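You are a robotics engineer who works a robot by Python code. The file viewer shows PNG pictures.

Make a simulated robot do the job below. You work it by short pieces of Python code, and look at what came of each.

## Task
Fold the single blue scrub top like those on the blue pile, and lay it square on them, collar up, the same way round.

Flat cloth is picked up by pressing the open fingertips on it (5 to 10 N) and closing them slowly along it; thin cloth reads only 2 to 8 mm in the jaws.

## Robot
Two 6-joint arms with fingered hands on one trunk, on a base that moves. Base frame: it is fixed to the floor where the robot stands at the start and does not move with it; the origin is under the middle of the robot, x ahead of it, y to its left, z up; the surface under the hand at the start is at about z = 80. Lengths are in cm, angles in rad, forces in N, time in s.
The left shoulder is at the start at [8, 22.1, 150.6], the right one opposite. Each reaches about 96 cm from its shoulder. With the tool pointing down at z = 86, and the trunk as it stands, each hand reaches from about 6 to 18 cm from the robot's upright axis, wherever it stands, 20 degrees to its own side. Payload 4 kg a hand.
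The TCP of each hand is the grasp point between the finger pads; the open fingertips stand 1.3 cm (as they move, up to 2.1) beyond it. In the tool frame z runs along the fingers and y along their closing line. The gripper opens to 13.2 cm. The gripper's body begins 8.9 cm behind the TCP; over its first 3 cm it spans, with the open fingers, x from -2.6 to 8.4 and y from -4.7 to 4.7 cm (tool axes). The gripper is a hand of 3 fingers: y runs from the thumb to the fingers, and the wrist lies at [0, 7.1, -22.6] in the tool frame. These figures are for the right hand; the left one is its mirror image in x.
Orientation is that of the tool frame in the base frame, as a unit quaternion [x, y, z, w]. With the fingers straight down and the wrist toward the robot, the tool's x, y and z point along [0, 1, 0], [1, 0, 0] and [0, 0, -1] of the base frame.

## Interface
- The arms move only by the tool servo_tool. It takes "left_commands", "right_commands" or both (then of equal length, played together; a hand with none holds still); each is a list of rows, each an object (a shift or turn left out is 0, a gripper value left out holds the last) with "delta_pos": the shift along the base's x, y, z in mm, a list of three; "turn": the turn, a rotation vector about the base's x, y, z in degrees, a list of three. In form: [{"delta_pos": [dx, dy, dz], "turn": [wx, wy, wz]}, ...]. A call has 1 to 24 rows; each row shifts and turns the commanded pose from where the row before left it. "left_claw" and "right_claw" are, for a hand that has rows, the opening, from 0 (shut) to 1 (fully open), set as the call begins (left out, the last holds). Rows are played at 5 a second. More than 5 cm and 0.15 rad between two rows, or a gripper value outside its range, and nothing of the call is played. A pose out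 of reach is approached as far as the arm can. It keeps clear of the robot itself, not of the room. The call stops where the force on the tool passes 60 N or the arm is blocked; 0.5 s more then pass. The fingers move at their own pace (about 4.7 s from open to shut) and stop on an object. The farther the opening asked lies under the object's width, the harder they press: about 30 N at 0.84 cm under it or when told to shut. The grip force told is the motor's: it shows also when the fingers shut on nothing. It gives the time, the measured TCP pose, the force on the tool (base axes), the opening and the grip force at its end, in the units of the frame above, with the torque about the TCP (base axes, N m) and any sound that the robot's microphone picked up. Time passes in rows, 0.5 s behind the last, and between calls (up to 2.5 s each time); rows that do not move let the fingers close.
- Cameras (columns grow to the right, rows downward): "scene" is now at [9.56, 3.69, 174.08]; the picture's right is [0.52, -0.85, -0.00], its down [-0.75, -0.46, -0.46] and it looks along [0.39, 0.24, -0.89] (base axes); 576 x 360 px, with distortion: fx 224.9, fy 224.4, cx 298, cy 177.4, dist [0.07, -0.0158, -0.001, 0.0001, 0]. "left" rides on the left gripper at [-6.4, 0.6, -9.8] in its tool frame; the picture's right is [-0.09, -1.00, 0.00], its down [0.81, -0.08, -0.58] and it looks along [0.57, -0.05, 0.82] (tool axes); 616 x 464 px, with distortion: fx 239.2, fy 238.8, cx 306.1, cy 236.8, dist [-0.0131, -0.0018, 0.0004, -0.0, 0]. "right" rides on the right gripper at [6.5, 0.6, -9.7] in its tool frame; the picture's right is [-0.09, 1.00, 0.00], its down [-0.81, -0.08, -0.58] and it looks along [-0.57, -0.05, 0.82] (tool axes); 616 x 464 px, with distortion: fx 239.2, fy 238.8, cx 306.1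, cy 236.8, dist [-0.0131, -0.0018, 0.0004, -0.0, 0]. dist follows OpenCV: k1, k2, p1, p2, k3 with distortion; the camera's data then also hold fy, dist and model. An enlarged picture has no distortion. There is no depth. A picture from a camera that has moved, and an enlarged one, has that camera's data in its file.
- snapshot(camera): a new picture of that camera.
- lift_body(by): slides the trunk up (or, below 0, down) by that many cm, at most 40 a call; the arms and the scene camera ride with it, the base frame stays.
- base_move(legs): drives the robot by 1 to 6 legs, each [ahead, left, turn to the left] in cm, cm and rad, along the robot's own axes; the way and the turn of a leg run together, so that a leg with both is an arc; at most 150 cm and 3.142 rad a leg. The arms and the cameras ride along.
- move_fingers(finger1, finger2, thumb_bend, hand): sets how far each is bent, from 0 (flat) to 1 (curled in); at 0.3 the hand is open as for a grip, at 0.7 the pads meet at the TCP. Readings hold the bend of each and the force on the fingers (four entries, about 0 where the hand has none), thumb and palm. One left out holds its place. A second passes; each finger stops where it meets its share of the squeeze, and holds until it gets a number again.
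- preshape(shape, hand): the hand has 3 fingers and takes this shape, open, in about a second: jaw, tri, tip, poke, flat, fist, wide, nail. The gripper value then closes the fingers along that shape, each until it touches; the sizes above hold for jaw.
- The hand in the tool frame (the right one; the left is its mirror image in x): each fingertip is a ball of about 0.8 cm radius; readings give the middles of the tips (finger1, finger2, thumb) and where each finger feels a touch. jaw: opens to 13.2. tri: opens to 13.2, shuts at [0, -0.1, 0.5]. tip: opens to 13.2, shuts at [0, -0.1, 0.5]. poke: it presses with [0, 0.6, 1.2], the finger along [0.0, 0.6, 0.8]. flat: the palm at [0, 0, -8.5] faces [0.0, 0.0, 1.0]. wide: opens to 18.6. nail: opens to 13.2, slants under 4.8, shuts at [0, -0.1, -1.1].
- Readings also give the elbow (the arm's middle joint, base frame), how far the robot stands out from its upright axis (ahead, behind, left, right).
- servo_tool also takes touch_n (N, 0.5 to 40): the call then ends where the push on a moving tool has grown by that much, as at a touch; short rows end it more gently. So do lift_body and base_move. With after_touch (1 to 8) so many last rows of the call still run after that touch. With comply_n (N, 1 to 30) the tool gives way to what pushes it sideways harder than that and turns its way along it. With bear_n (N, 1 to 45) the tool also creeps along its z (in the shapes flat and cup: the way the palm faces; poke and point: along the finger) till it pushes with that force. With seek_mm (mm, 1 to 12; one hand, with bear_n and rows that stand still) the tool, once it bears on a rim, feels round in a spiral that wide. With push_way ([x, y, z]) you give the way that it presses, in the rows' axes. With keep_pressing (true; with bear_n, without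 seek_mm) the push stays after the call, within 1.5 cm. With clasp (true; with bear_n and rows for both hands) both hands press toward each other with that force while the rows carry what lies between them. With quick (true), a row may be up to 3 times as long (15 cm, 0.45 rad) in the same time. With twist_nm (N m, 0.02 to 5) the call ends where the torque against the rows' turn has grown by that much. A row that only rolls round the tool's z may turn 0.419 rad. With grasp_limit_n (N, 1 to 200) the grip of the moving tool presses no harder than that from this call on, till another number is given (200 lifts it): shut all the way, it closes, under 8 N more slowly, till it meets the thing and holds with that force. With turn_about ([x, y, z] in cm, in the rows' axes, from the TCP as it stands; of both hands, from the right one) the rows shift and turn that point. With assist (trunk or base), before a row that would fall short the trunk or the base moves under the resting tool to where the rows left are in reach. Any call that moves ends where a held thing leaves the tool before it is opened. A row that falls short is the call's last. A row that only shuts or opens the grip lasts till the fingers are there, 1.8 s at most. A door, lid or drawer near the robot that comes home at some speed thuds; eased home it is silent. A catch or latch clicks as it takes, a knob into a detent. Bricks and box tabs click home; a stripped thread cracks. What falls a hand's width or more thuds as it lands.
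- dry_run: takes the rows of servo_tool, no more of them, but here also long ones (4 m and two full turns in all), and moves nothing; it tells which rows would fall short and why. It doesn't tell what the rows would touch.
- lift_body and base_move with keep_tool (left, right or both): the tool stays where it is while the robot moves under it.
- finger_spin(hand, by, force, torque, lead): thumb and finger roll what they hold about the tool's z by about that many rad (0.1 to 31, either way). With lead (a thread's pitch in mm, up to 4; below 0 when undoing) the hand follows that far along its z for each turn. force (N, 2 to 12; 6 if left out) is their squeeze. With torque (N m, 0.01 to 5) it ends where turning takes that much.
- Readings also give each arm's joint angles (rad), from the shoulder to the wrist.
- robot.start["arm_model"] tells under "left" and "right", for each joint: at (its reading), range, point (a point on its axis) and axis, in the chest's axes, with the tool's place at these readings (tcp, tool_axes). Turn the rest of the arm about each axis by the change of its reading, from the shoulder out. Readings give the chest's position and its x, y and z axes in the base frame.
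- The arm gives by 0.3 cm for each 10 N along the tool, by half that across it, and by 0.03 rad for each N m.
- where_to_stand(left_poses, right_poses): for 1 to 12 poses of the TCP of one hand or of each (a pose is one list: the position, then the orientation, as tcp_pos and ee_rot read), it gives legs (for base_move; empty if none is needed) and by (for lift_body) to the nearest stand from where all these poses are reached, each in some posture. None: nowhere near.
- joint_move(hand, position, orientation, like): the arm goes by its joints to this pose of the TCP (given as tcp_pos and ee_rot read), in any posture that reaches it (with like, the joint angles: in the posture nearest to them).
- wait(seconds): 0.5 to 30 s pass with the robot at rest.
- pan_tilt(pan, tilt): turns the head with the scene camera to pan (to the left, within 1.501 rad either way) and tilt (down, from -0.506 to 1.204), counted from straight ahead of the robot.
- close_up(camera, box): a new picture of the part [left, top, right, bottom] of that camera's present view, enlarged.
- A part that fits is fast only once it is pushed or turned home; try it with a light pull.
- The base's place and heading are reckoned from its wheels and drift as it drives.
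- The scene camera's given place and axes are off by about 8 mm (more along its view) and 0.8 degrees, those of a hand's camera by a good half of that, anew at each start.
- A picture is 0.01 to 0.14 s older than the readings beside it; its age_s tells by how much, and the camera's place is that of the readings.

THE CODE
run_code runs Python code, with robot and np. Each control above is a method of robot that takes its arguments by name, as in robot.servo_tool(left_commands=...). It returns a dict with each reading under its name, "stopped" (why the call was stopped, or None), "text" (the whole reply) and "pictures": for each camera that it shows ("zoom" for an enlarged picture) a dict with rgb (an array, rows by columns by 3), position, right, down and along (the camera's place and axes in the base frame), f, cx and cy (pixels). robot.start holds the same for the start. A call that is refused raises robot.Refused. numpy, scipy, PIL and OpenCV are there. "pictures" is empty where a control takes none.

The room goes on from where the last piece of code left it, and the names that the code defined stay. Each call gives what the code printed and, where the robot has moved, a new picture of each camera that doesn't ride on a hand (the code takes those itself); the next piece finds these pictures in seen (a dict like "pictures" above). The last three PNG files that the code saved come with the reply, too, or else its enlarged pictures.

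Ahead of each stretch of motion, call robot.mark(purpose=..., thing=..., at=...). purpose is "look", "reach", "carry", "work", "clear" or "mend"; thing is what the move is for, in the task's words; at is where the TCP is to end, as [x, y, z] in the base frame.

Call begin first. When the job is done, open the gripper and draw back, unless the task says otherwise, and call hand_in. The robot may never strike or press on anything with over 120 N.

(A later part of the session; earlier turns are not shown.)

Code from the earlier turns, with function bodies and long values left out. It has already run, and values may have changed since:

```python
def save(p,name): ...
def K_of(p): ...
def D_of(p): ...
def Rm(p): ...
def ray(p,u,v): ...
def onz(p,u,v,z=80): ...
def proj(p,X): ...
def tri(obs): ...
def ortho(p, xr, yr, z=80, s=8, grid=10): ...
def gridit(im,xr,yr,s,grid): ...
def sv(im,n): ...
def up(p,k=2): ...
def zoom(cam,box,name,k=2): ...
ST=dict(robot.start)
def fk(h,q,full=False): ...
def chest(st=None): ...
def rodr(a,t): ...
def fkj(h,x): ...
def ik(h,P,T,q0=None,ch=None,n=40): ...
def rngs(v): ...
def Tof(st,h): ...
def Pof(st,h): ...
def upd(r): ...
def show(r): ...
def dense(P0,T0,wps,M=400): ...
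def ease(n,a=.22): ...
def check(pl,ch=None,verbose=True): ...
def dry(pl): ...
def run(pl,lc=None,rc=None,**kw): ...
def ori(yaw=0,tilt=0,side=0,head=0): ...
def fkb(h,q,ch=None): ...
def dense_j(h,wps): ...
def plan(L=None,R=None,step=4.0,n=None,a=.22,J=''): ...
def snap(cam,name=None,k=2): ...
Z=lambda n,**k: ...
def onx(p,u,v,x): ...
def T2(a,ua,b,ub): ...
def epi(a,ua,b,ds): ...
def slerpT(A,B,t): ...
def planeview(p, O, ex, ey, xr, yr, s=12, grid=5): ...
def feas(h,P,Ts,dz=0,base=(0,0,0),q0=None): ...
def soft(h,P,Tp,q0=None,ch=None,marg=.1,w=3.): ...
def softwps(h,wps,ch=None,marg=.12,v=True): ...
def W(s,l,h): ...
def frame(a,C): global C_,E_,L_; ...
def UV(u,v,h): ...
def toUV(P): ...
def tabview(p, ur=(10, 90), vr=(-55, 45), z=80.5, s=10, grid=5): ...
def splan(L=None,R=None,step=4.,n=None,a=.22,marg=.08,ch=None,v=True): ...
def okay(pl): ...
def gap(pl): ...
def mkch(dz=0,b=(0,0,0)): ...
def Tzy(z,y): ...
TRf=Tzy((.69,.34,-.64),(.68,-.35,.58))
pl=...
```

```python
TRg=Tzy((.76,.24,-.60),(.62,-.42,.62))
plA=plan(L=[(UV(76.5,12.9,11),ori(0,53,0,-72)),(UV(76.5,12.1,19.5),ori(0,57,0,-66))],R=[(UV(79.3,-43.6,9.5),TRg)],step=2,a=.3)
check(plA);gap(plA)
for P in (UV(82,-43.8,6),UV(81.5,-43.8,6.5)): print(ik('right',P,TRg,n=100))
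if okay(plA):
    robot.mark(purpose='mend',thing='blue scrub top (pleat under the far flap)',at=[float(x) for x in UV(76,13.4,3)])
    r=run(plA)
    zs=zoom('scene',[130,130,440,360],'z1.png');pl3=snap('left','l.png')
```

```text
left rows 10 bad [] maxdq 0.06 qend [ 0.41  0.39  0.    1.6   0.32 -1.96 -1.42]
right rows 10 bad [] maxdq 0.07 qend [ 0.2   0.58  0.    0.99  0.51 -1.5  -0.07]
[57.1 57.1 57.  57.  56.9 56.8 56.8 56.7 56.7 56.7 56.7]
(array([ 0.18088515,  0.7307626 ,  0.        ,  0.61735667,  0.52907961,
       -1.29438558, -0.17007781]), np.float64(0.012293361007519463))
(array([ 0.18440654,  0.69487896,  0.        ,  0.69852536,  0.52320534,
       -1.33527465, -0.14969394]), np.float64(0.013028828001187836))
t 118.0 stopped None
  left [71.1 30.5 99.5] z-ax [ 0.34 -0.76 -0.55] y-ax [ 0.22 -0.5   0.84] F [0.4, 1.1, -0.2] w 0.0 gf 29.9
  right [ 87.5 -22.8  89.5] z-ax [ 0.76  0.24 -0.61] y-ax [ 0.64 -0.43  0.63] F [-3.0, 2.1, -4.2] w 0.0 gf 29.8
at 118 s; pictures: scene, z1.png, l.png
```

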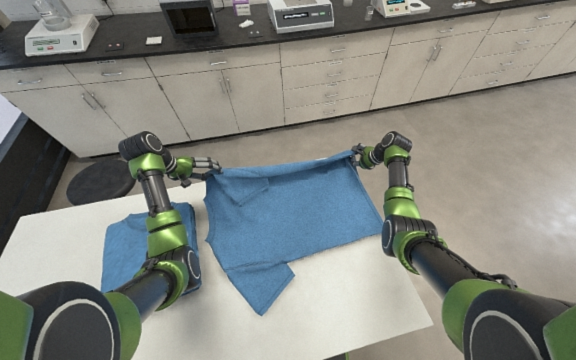

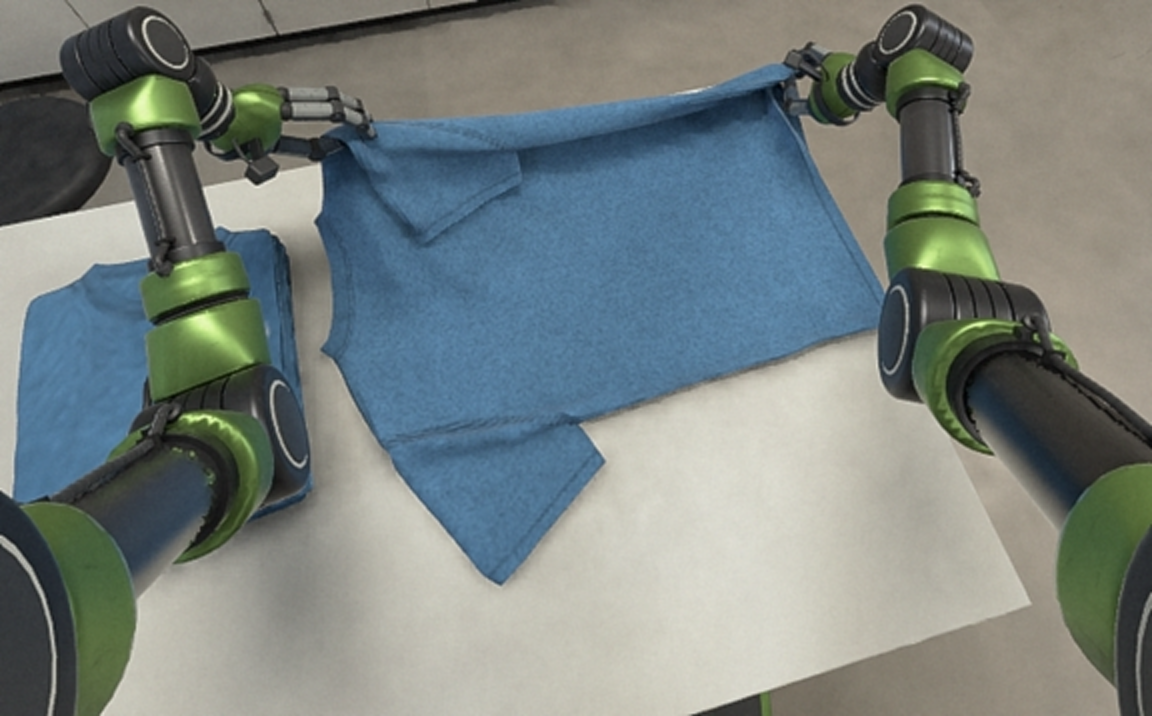

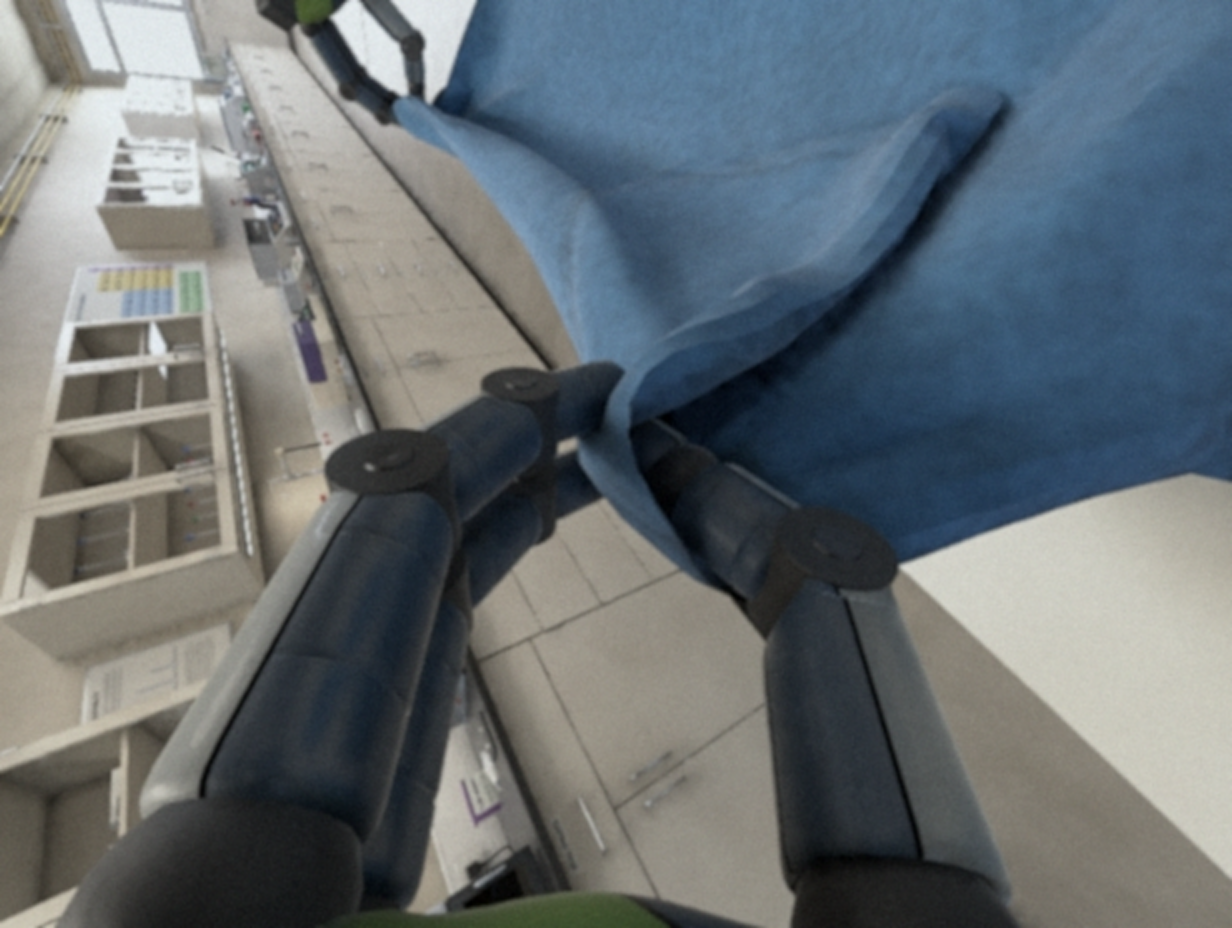

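```python
robot.mark(purpose='work',thing='blue scrub top (fold far side in)',at=[float(x) for x in UV(76,13.4,3)])
pl=plan(L=[(UV(79.3,12.9,13),ori(0,54,0,-72)),(UV(82.3,13.4,7.8),ori(0,52,0,-74)),(UV(79.3,13.4,6.3),ori(0,50,0,-76)),(UV(75.8,13.4,3.2),ori(0,48,0,-76))],
        R=[(UV(80.8,-43.8,7.2),TRg),(UV(81.8,-43.8,5.6),TRg),(UV(79.6,-43.8,4.4),TRg),(UV(77.0,-43.8,2.5),TRg)],step=1.6,a=.2)
check(pl);gap(pl);print(np.array([toUV(p) for p in pl['left']['P']]).round(1)[:,[0,2]].tolist());print(np.array([toUV(p) for p in pl['right']['P']]).round(1)[:,[0,2]].tolist())
if okay(pl):
    r=run(pl)
    zs=zoom('scene',[130,130,440,360],'z1.png');pr3=snap('right');pl3=snap('left','l.png');sv(tabview(zs,ur=(20,100),z=81),'o1.png')
    print(toUV(Pof(ST,'left')),toUV(Pof(ST,'right')))
```

```text
left rows 16 bad [] maxdq 0.10 qend [ 0.37  0.4   0.    1.17  0.14 -1.58 -1.69]
right rows 16 bad [] maxdq 0.08 qend [ 0.22  0.56  0.    0.82  0.53 -1.34 -0.19]
[56.7 56.7 56.8 56.9 57.  57.1 57.1 57.2 57.2 57.3 57.3 57.3 57.2 57.2
 57.2 57.2 57.2]
[[76.4, 19.5], [76.7, 18.9], [77.0, 18.0], [77.5, 16.9], [78.1, 15.5], [78.8, 14.1], [79.5, 12.7], [80.4, 11.2], [81.4, 9.7], [82.1, 8.5], [82.1, 7.5], [80.6, 6.9], [79.0, 6.1], [77.8, 5.2], [76.9, 4.4], [76.2, 3.7], [75.8, 3.2]]
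[[79.3, 9.5], [79.4, 9.3], [79.7, 8.9], [80.0, 8.4], [80.4, 7.8], [80.9, 7.1], [81.4, 6.4], [81.8, 5.8], [81.6, 5.3], [80.9, 5.0], [80.1, 4.6], [79.3, 4.2], [78.7, 3.8], [78.1, 3.4], [77.6, 3.0], [77.2, 2.7], [77.0, 2.5]]
t 122.2 stopped None
  left [70.2 31.6 83.2] z-ax [ 0.18 -0.73 -0.66] y-ax [ 0.17 -0.64  0.75] F [0.4, 0.7, 0.4] w 0.0 gf 30.2
  right [ 85.4 -23.6  82.5] z-ax [ 0.76  0.24 -0.6 ] y-ax [ 0.64 -0.43  0.64] F [-2.8, 2.3, -3.1] w 0.0 gf 30.1
[75.82125972 13.38959951  3.22      ] [ 76.99168412 -43.82570794   2.54      ]
at 122 s; pictures: scene, z1.png, l.png, o1.png
```

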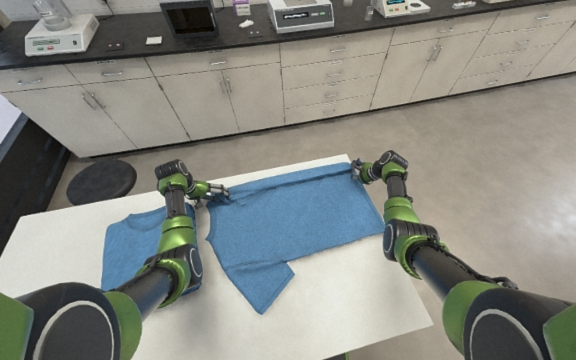

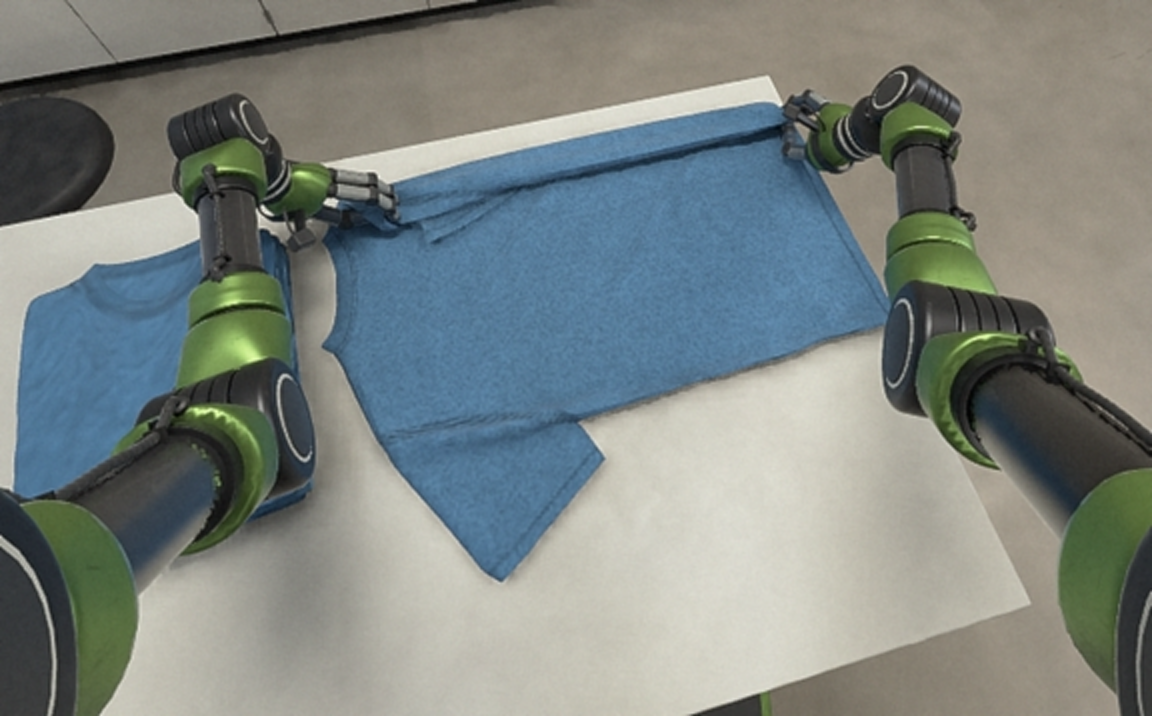

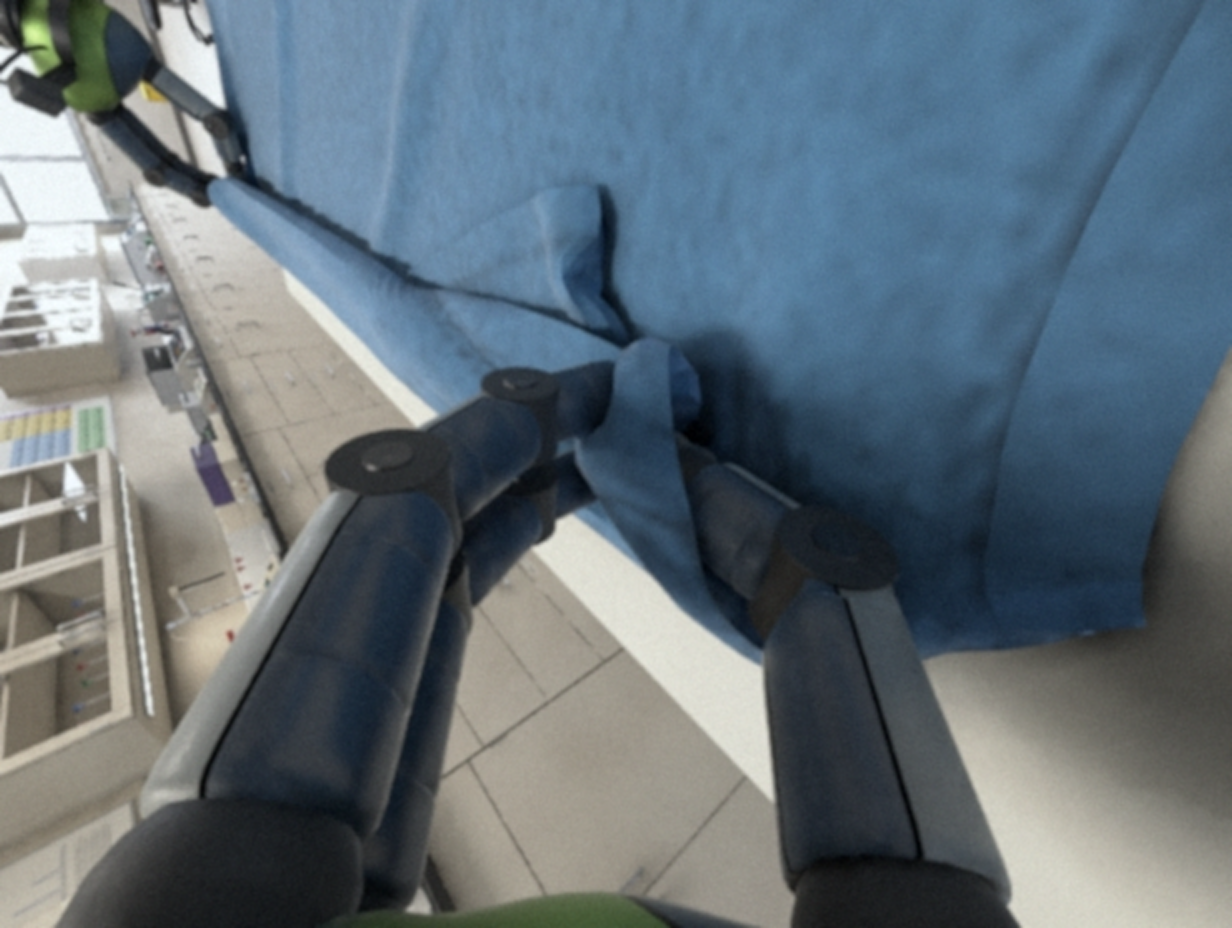

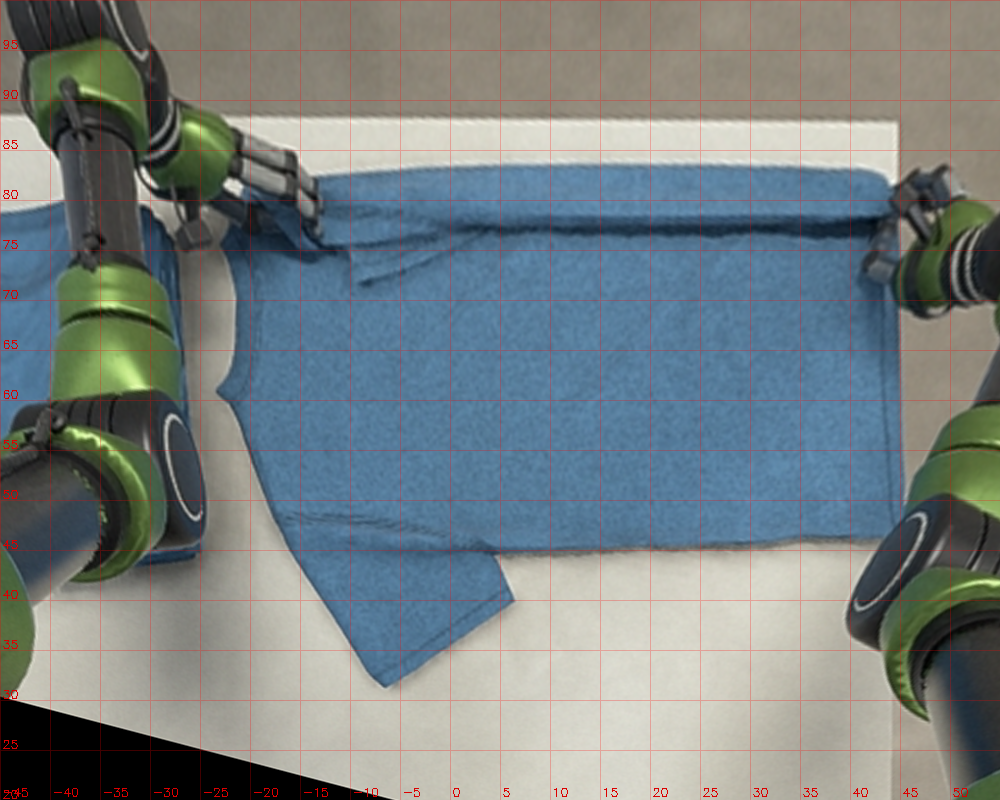

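```python
pl=plan(L=[(UV(74.7,13.4,2.9),None)],R=[(UV(76.0,-43.8,2.3),None)],step=.6)
r=run(pl)
robot.mark(purpose='clear',thing='blue scrub top (far flap)',at=[float(x) for x in UV(74.5,18.5,6.5)])
r=robot.servo_tool(left_commands=[dict(delta_pos=[0,0,1.2])]*5,right_commands=[dict(delta_pos=[0,0,1.4])]*5,left_claw=.2,right_claw=.2);show(r)
pl=plan(L=[(UV(74.6,16.2,4.0),None),(UV(74.3,18.8,6.8),None)],R=[(UV(75,-46.5,3.8),None),(UV(72.5,-49.5,7),None)],step=1.2)
check(pl)
r=run(pl)
zs=zoom('scene',[130,130,440,360]) if False else robot.close_up(camera='scene',box=[170,140,410,330])['pictures']['zoom']
pr3=snap('right','r.png');pl3=snap('left','l.png');sv(tabview(zs,ur=(25,95),z=81,s=12),'o1.png')
```

```text
t 123.3 stopped None
  left [69.2 31.3 82.9] z-ax [ 0.18 -0.73 -0.66] y-ax [ 0.17 -0.64  0.75] F [0.9, 0.8, 0.6] w 0.0 gf 30.3
  right [ 84.4 -23.8  82.2] z-ax [ 0.76  0.24 -0.6 ] y-ax [ 0.64 -0.43  0.64] F [-3.2, 2.5, -3.4] w 0.0 gf 29.3
t 124.9 stopped None
  left [69.1 31.3 83.4] z-ax [ 0.18 -0.73 -0.66] y-ax [ 0.17 -0.64  0.75] F [0.0, 0.8, -0.1] w 2.86 gf 0.1
  right [ 84.5 -23.8  83. ] z-ax [ 0.76  0.24 -0.6 ] y-ax [ 0.64 -0.43  0.64] F [-2.8, 2.0, -2.9] w 2.57 gf 0.0
left rows 8 bad [] maxdq 0.03 qend [ 0.48  0.38  0.    1.3   0.14 -1.71 -1.78]
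right rows 8 bad [] maxdq 0.04 qend [ 0.35  0.48  0.    1.08  0.51 -1.56 -0.21]
t 127.2 stopped None
  left [67.4 36.4 86.8] z-ax [ 0.18 -0.73 -0.66] y-ax [ 0.17 -0.64  0.75] F [0.0, 1.1, 0.2] w 2.86 gf 0.1
  right [ 82.4 -30.2  87. ] z-ax [ 0.76  0.24 -0.6 ] y-ax [ 0.64 -0.43  0.64] F [-2.6, 2.1, -2.9] w 2.52 gf 0.0
at 127 s; pictures: scene, r.png, l.png, o1.png
```

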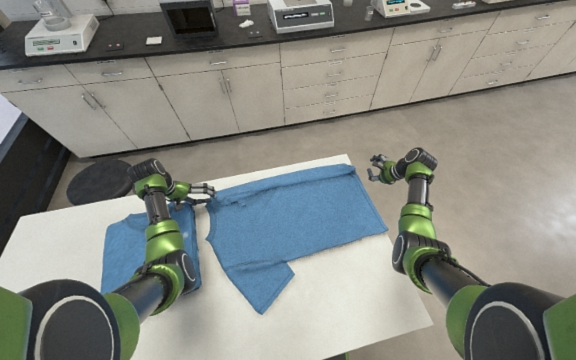

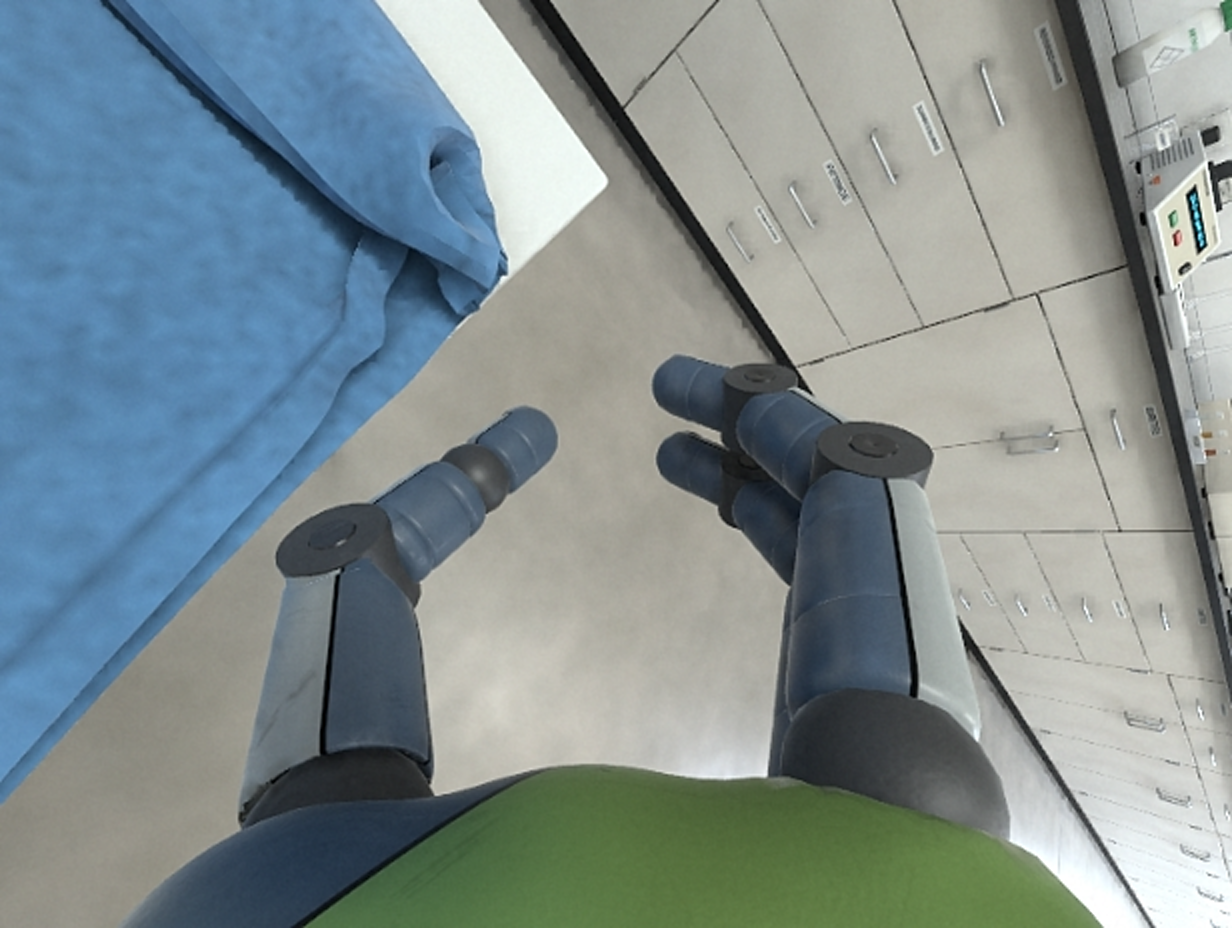

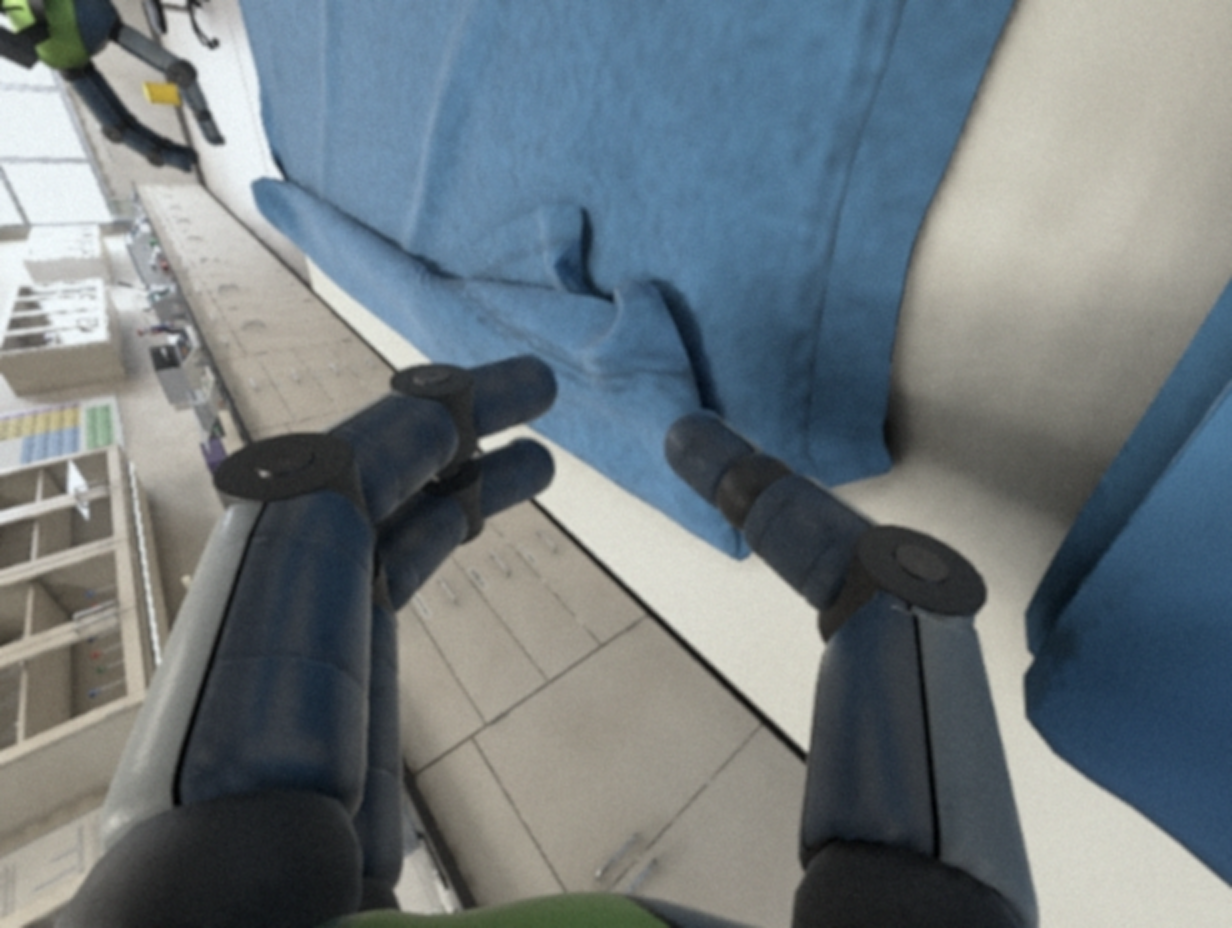

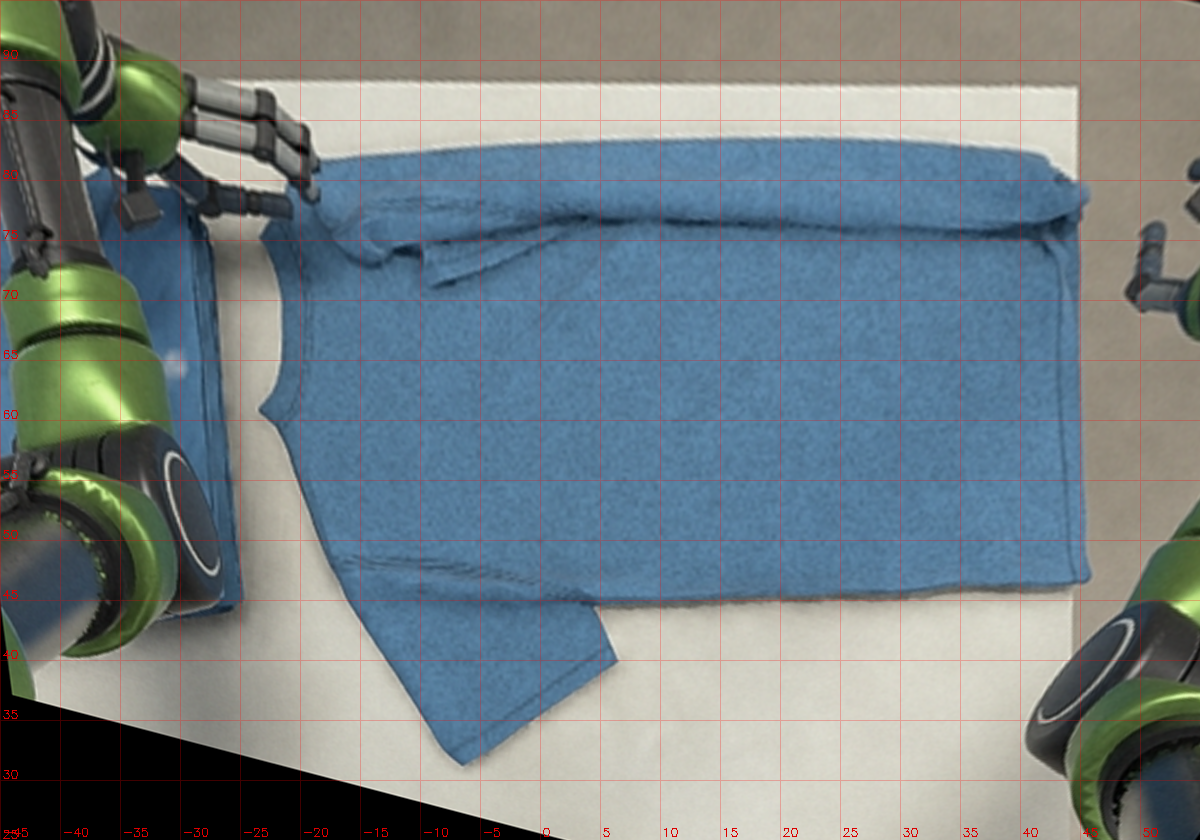

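```python
zl=zoom('left',[205,80,365,200],'z1.png')
zt=zoom('scene',[205,178,275,222],'z2.png')
zr=zoom('right',[100,20,290,190],'z3.png')
```

```text
at 127 s; pictures: z1.png, z2.png, z3.png
```

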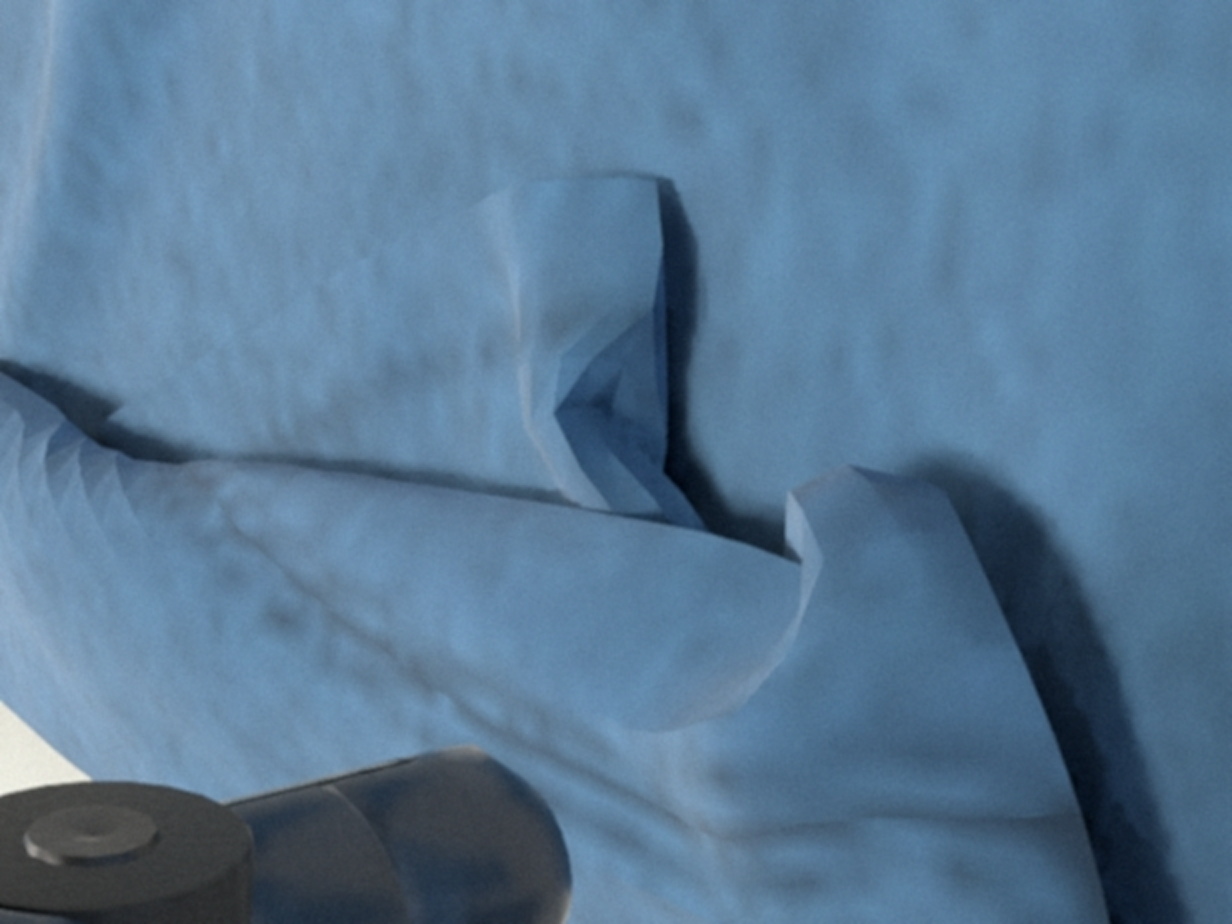

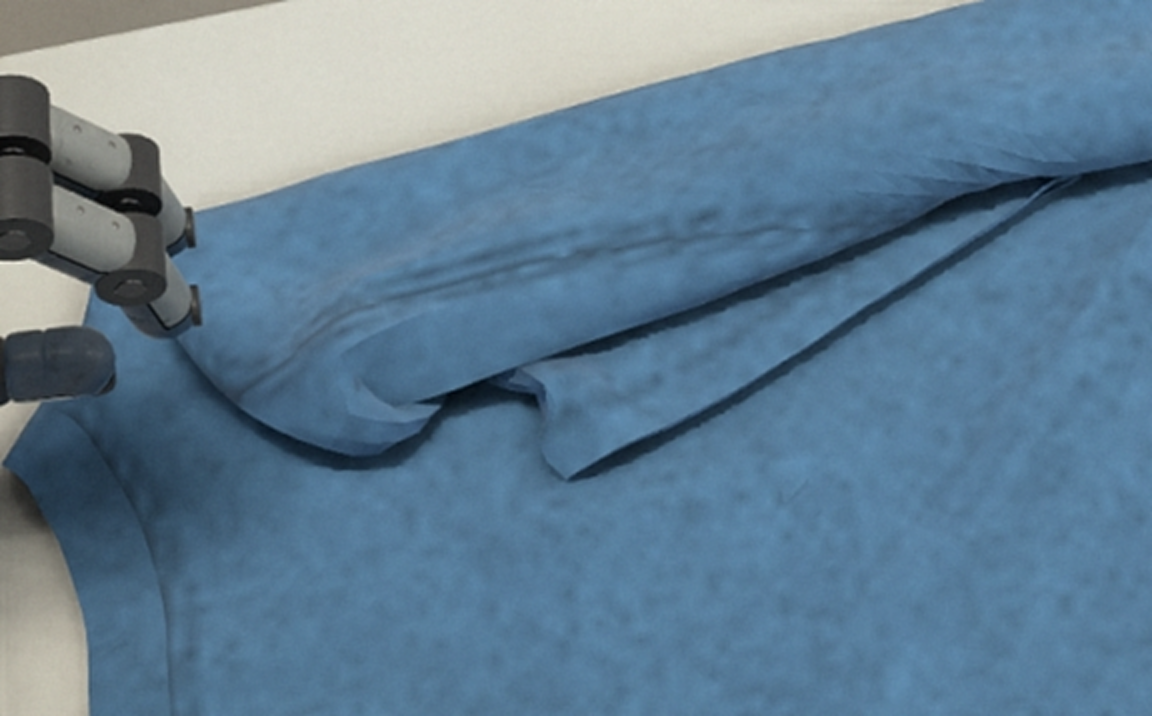

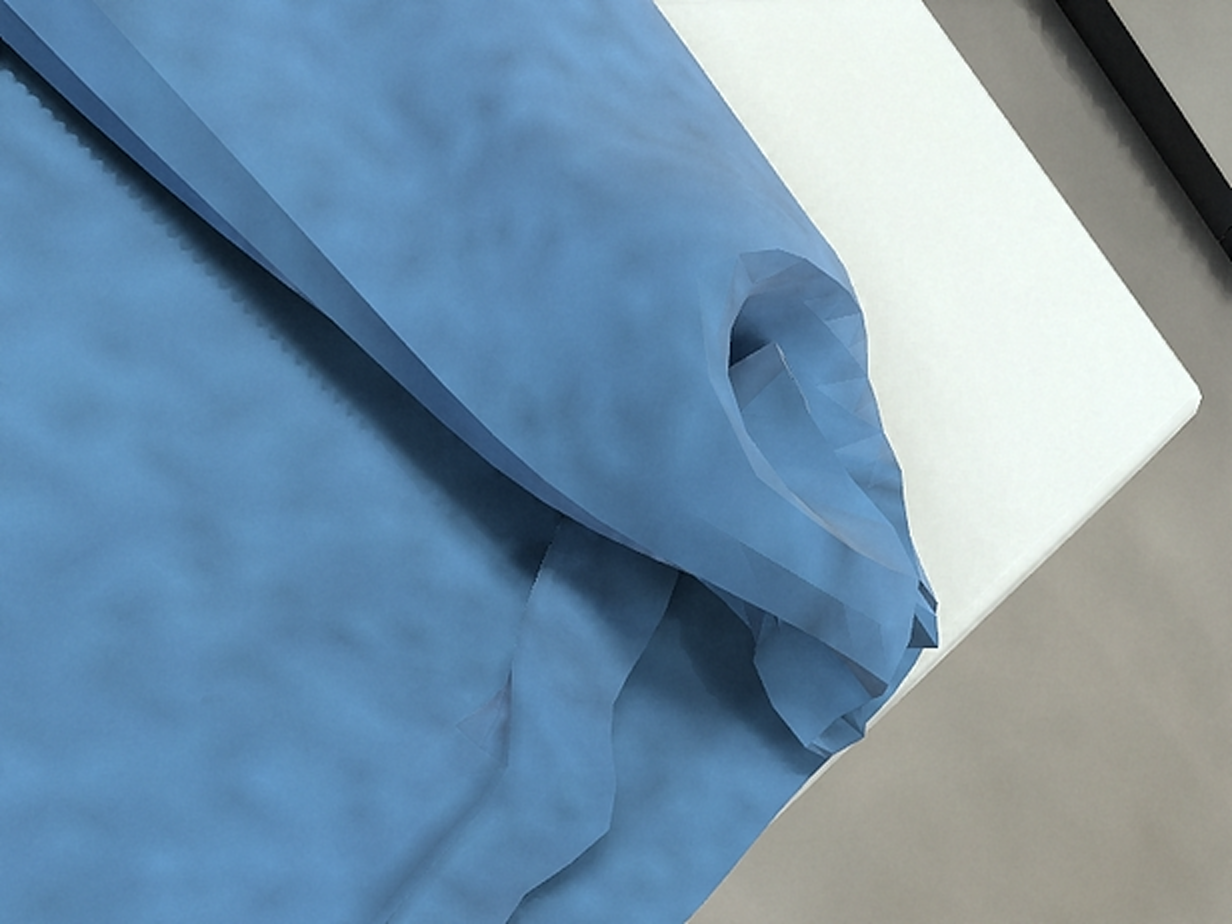

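```python
def T2u(*a):
    X,e=T2(*a);return toUV(X).round(1),e
print('tip',T2u(zl,(660,180),zt,(568,478)),T2u(zl,(510,188),zt,(580,470)))
print('crest',T2u(zl,(553,412),zt,(545,388)))
print('bulge',T2u(zl,(850,466),zt,(425,428)),T2u(zl,(788,492),zt,(440,405)))
print('junction',T2u(zl,(715,835),zt,(325,335)))
print('collar pt',T2u(pl3,(891,467),zt,(4,463)))
pl3_prev=pl3
for uv in[(660,180),(665,470),(700,260),(480,205),(520,330),(330,270)]:
    print(uv,[toUV(onz(zl,uv[0]/2,uv[1]/2,z)).round(1) for z in (80.6,81.3,82)])
```

```text
tip (array([70.4,  9.4,  1.1]), 0.46) (array([70.2,  8.8,  2.3]), 0.1)
crest (array([72.4,  9.4,  2.4]), 0.42)
bulge (array([72.3, 12.7,  1.4]), 0.6) (array([72.7, 12.2,  1.7]), 0.63)
junction (array([74.6, 14.4,  3.9]), 0.21)
collar pt (array([74.3, 23.2,  1.6]), 0.35)
(660, 180) [array([70. ,  9.1,  0.6]), array([69.9, 10. ,  1.3]), array([69.8, 10.9,  2. ])]
(665, 470) [array([72.7,  9.5,  0.6]), array([72.5, 10.3,  1.3]), array([72.2, 11.2,  2. ])]
(700, 260) [array([70.6,  9.8,  0.6]), array([70.5, 10.7,  1.3]), array([70.3, 11.5,  2. ])]
(480, 205) [array([70.7,  5.9,  0.6]), array([70.5,  6.9,  1.3]), array([70.4,  8. ,  2. ])]
(520, 330) [array([71.8,  6.7,  0.6]), array([71.6,  7.7,  1.3]), array([71.4,  8.7,  2. ])]
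(330, 270) [array([71.9,  2.4,  0.6]), array([71.7,  3.7,  1.3]), array([71.5,  4.9,  2. ])]
at 127 s; pictures: none, as the robot has not moved
```

```python
TLs=ori(-76,0);TRh=ori(-166,0)
pl=plan(L=[(UV(72.5,13,7.5),ori(-60,20,0,-16)@np.eye(3) if False else slerpT(Tof(ST,'left'),TLs,.6)),(UV(71.2,8.7,5.0),TLs)],R=[(UV(60,-48,11),ori(-90,20)),(UV(47.5,-43,8),TRh)],J='R')
qs=check(pl);print(np.array([toUV(p) for p in pl['right']['P']]).round(0)[::2].tolist());okay(pl)
print([fkb('right',q)[2][2].round(0) for q in qs['right'][::4]])
```

```text
left rows 23 bad [] maxdq 0.05 qend [-0.1   0.34  0.    1.37 -0.69 -1.9  -1.38]
right rows 23 bad [] maxdq 0.16 qend [ 0.36 -0.09  0.    2.    0.39 -1.32  2.54]
[[72.0, -49.0, 7.0], [72.0, -50.0, 8.0], [71.0, -50.0, 9.0], [69.0, -50.0, 10.0], [66.0, -50.0, 11.0], [62.0, -49.0, 11.0], [59.0, -47.0, 11.0], [55.0, -46.0, 10.0], [53.0, -45.0, 10.0], [50.0, -44.0, 9.0], [49.0, -43.0, 8.0], [48.0, -43.0, 8.0]]
[array([ 38., -27., 109.]), array([ 37., -27., 109.]), array([ 34., -26., 107.]), array([ 31., -25., 106.]), array([ 26., -23., 104.]), array([ 21., -21., 103.])]
at 127 s; pictures: scene
```

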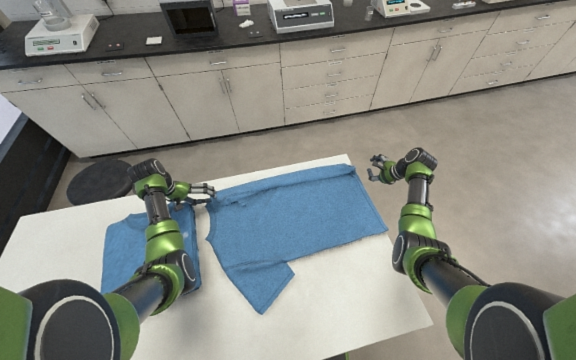

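```python
robot.mark(purpose='reach',thing='blue scrub top (far sleeve cuff)',at=[float(x) for x in UV(71.2,8.7,2.2)])
r=run(pl,lc=.23,rc=.33)
pl3=snap('left');zl2=zoom('left',[200,110,420,290],'z1.png');pr3=snap('right','r.png');print(toUV(Pof(ST,'left')),toUV(Pof(ST,'right')),r['left_fingertips'])
```

```text
t 132.7 stopped None
  left [66.9 25.9 85. ] z-ax [ 0.    0.01 -1.  ] y-ax [ 0.24 -0.97 -0.01] F [0.9, -1.0, -1.1] w 3.2 gf 0.1
  right [ 56.7 -30.1  88. ] z-ax [-0.    0.01 -1.  ] y-ax [-0.97 -0.24  0.  ] F [-0.4, 0.1, -0.6] w 4.21 gf 0.0
[71.18751322  8.69278214  5.        ] [ 47.55238043 -43.05033816   8.04      ] [[-1.24, 2.31, 0.53], [1.27, 2.27, 0.47], [0.03, -2.36, 0.38]]
at 133 s; pictures: scene, z1.png, r.png
```

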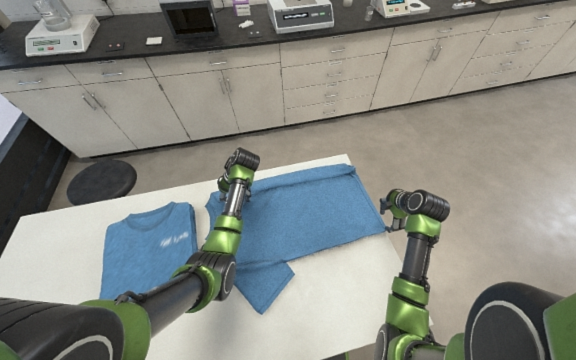

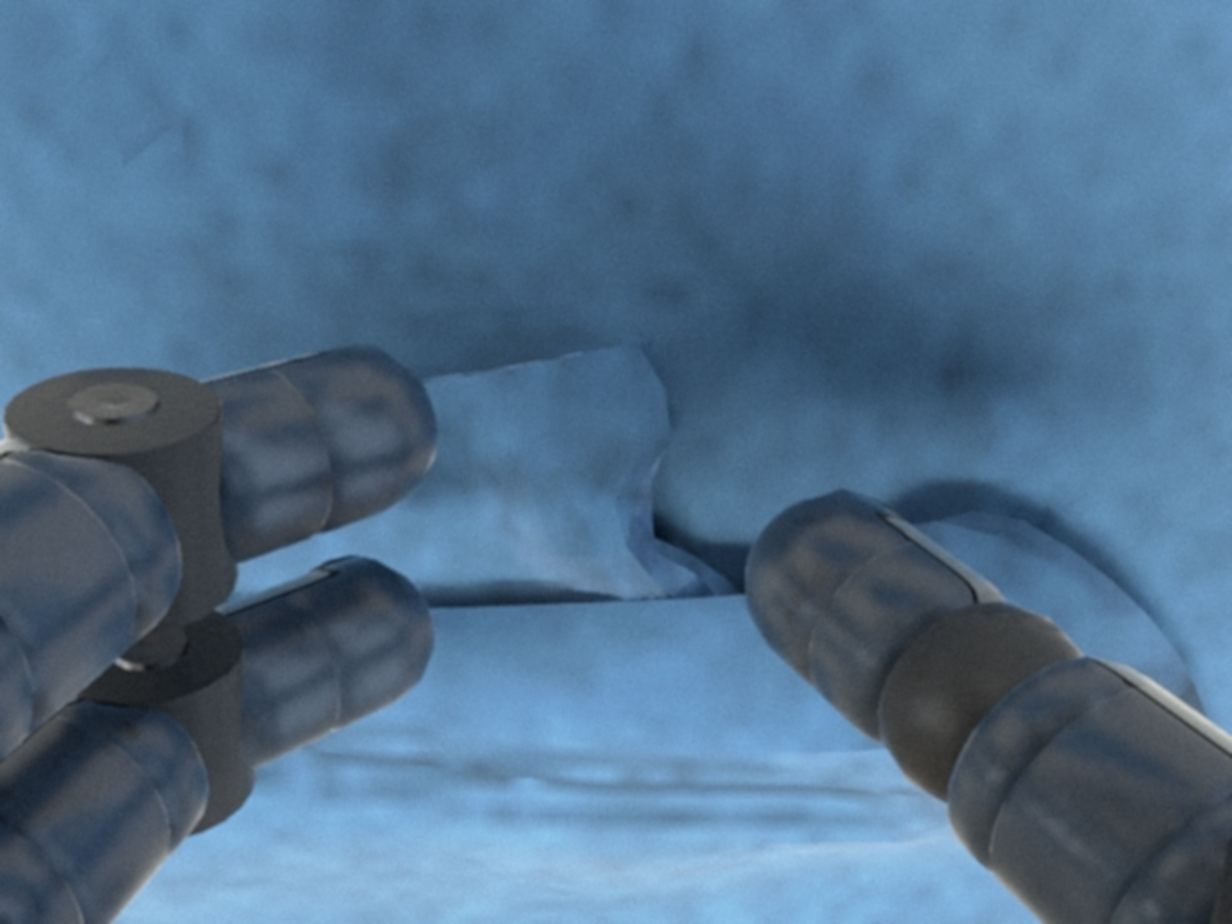

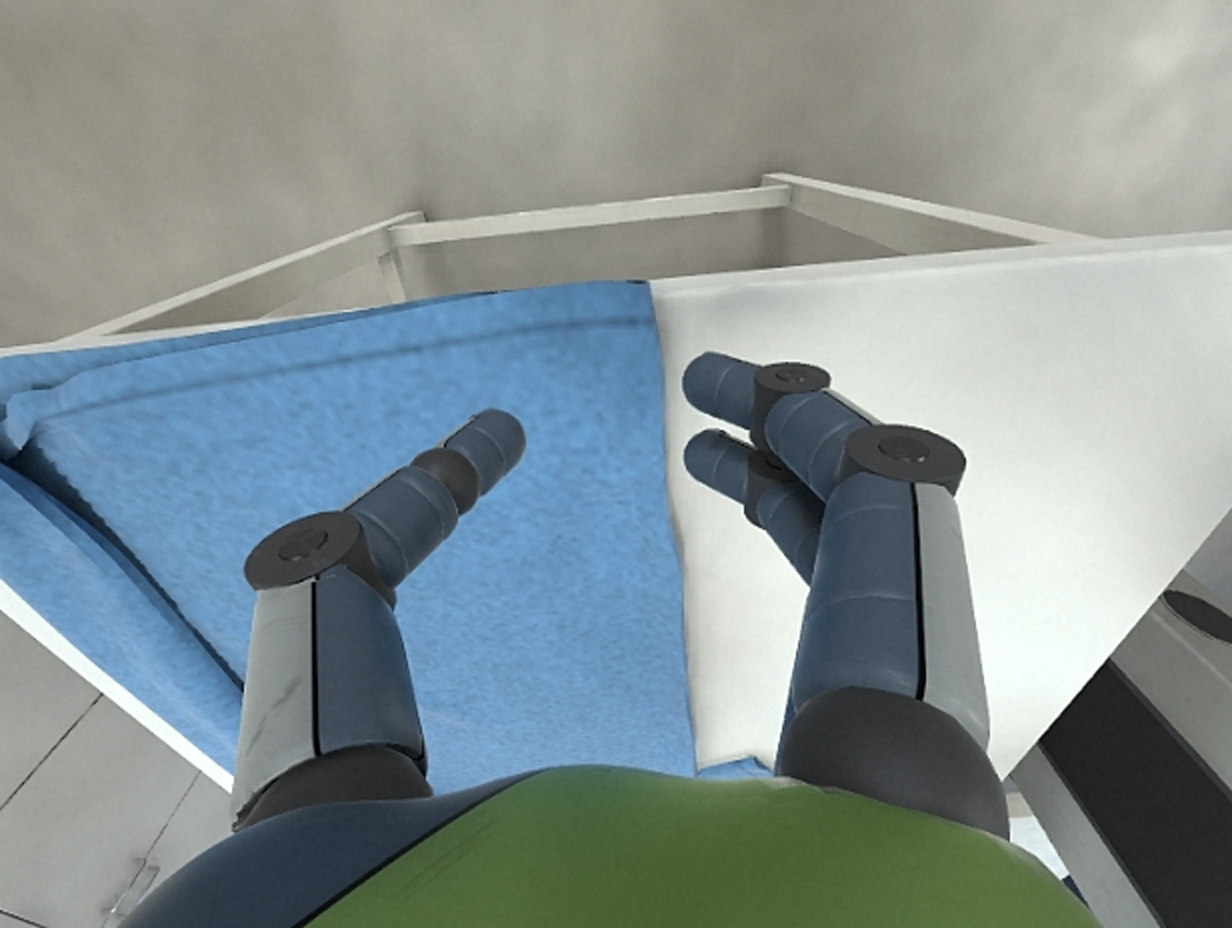

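```python
print('tip',T2u(zl,(660,180),zl2,(640,347)),T2u(zl,(510,188),zl2,(570,355)))
print('crest',T2u(zl,(553,412),zl2,(628,540)),'foot',T2u(zl,(665,470),zl2,(655,535)))
for uv in[(640,347),(668,420),(430,380),(620,598),(430,607),(900,522)]:
    print(uv,[toUV(onz(zl2,uv[0]/2,uv[1]/2,z)).round(1) for z in (81,82)])
print('hem corner',toUV(onz(pr3,650/2,282/2,80.8)).round(1),toUV(onz(pr3,668/2,480/2,80.6)).round(1),toUV(onz(pr3,300/2,318/2,80.6)).round(1),'edge',toUV(onz(pr3,700/2,280/2,80.1)).round(1))
print('corner tri',T2u(pr3,(650,282),zs,(0,0)) if False else '')
```

```text
tip (array([70.1,  9.2,  0.7]), 0.09) (array([70.1,  8.4,  1.8]), 0.15)
crest (array([72.2,  9.3,  1.9]), 0.01) foot (array([72.7,  9.7,  0.8]), 0.01)
(640, 347) [array([70. ,  9.2,  1. ]), array([69.7,  9.1,  2. ])]
(668, 420) [array([71. ,  9.6,  1. ]), array([70.5,  9.5,  2. ])]
(430, 380) [array([70.7,  6.7,  1. ]), array([70.2,  6.8,  2. ])]
(620, 598) [array([73.6,  9.3,  1. ]), array([73. ,  9.2,  2. ])]
(430, 607) [array([73.9,  6.7,  1. ]), array([73.3,  6.8,  2. ])]
(900, 522) [array([72.1, 12.8,  1. ]), array([71.6, 12.5,  2. ])]
hem corner [ 46.1 -45.5   0.8] [ 45.8 -37.    0.6] [ 58.5 -45.5   0.6] edge [ 44.3 -45.2   0.1]
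corner tri
at 133 s; pictures: none, as the robot has not moved
```

```python
pl=plan(L=[(UV(71.0,8.5,2.15),TLs)],step=.9)
r=run(pl)
r=robot.servo_tool(left_commands=Z(7),left_claw=0);show(r);print(toUV(Pof(ST,'left')),r['left_fingertips'],r['left_finger forces'])
zoom('left',[170,90,450,310],'z1.png')
robot.mark(purpose='work',thing='blue scrub top (draw far sleeve flat)',at=[float(x) for x in UV(60,4.6,2.5)])
pl=plan(L=[(UV(70.0,8.3,4.3),TLs)],step=.8)
r=run(pl)
zl3=zoom('left',[120,60,500,350],'z2.png')
```

```text
t 134.0 stopped None
  left [66.7 25.7 82.2] z-ax [-0. -0. -1.] y-ax [ 0.25 -0.97  0.  ] F [0.7, -1.0, -1.7] w 3.2 gf 0.1
  right [ 56.7 -30.1  88. ] z-ax [-0.    0.01 -1.  ] y-ax [-0.97 -0.24  0.  ] F [-0.2, -0.1, -0.2] w 4.21 gf 0.1
t 137.5 stopped None
  left [66.7 25.7 82.2] z-ax [-0. -0. -1.] y-ax [ 0.25 -0.97  0.  ] F [1.0, -0.9, -1.6] w 0.0 gf 30.0
  right [ 56.7 -30.1  88. ] z-ax [-0.    0.01 -1.  ] y-ax [-0.97 -0.24  0.  ] F [-0.3, 0.1, -0.2] w 4.21 gf 0.0
[70.97119296  8.53090087  2.18      ] [[-1.26, -0.33, 0.46], [1.22, 0.52, 0.54], [0.04, -0.34, 0.35]] [0.0, 0.1, 0.0, 0.1, 0.0, 0.0]
t 138.9 stopped None
  left [65.8 25.2 84.3] z-ax [ 0. -0. -1.] y-ax [ 0.24 -0.97  0.  ] F [1.0, -0.6, -1.7] w 0.0 gf 30.3
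  right [ 56.7 -30.1  88. ] z-ax [-0.    0.01 -1.  ] y-ax [-0.97 -0.24  0.  ] F [0.0, 0.2, -0.2] w 4.21 gf 0.1
at 139 s; pictures: scene, z1.png, z2.png
```

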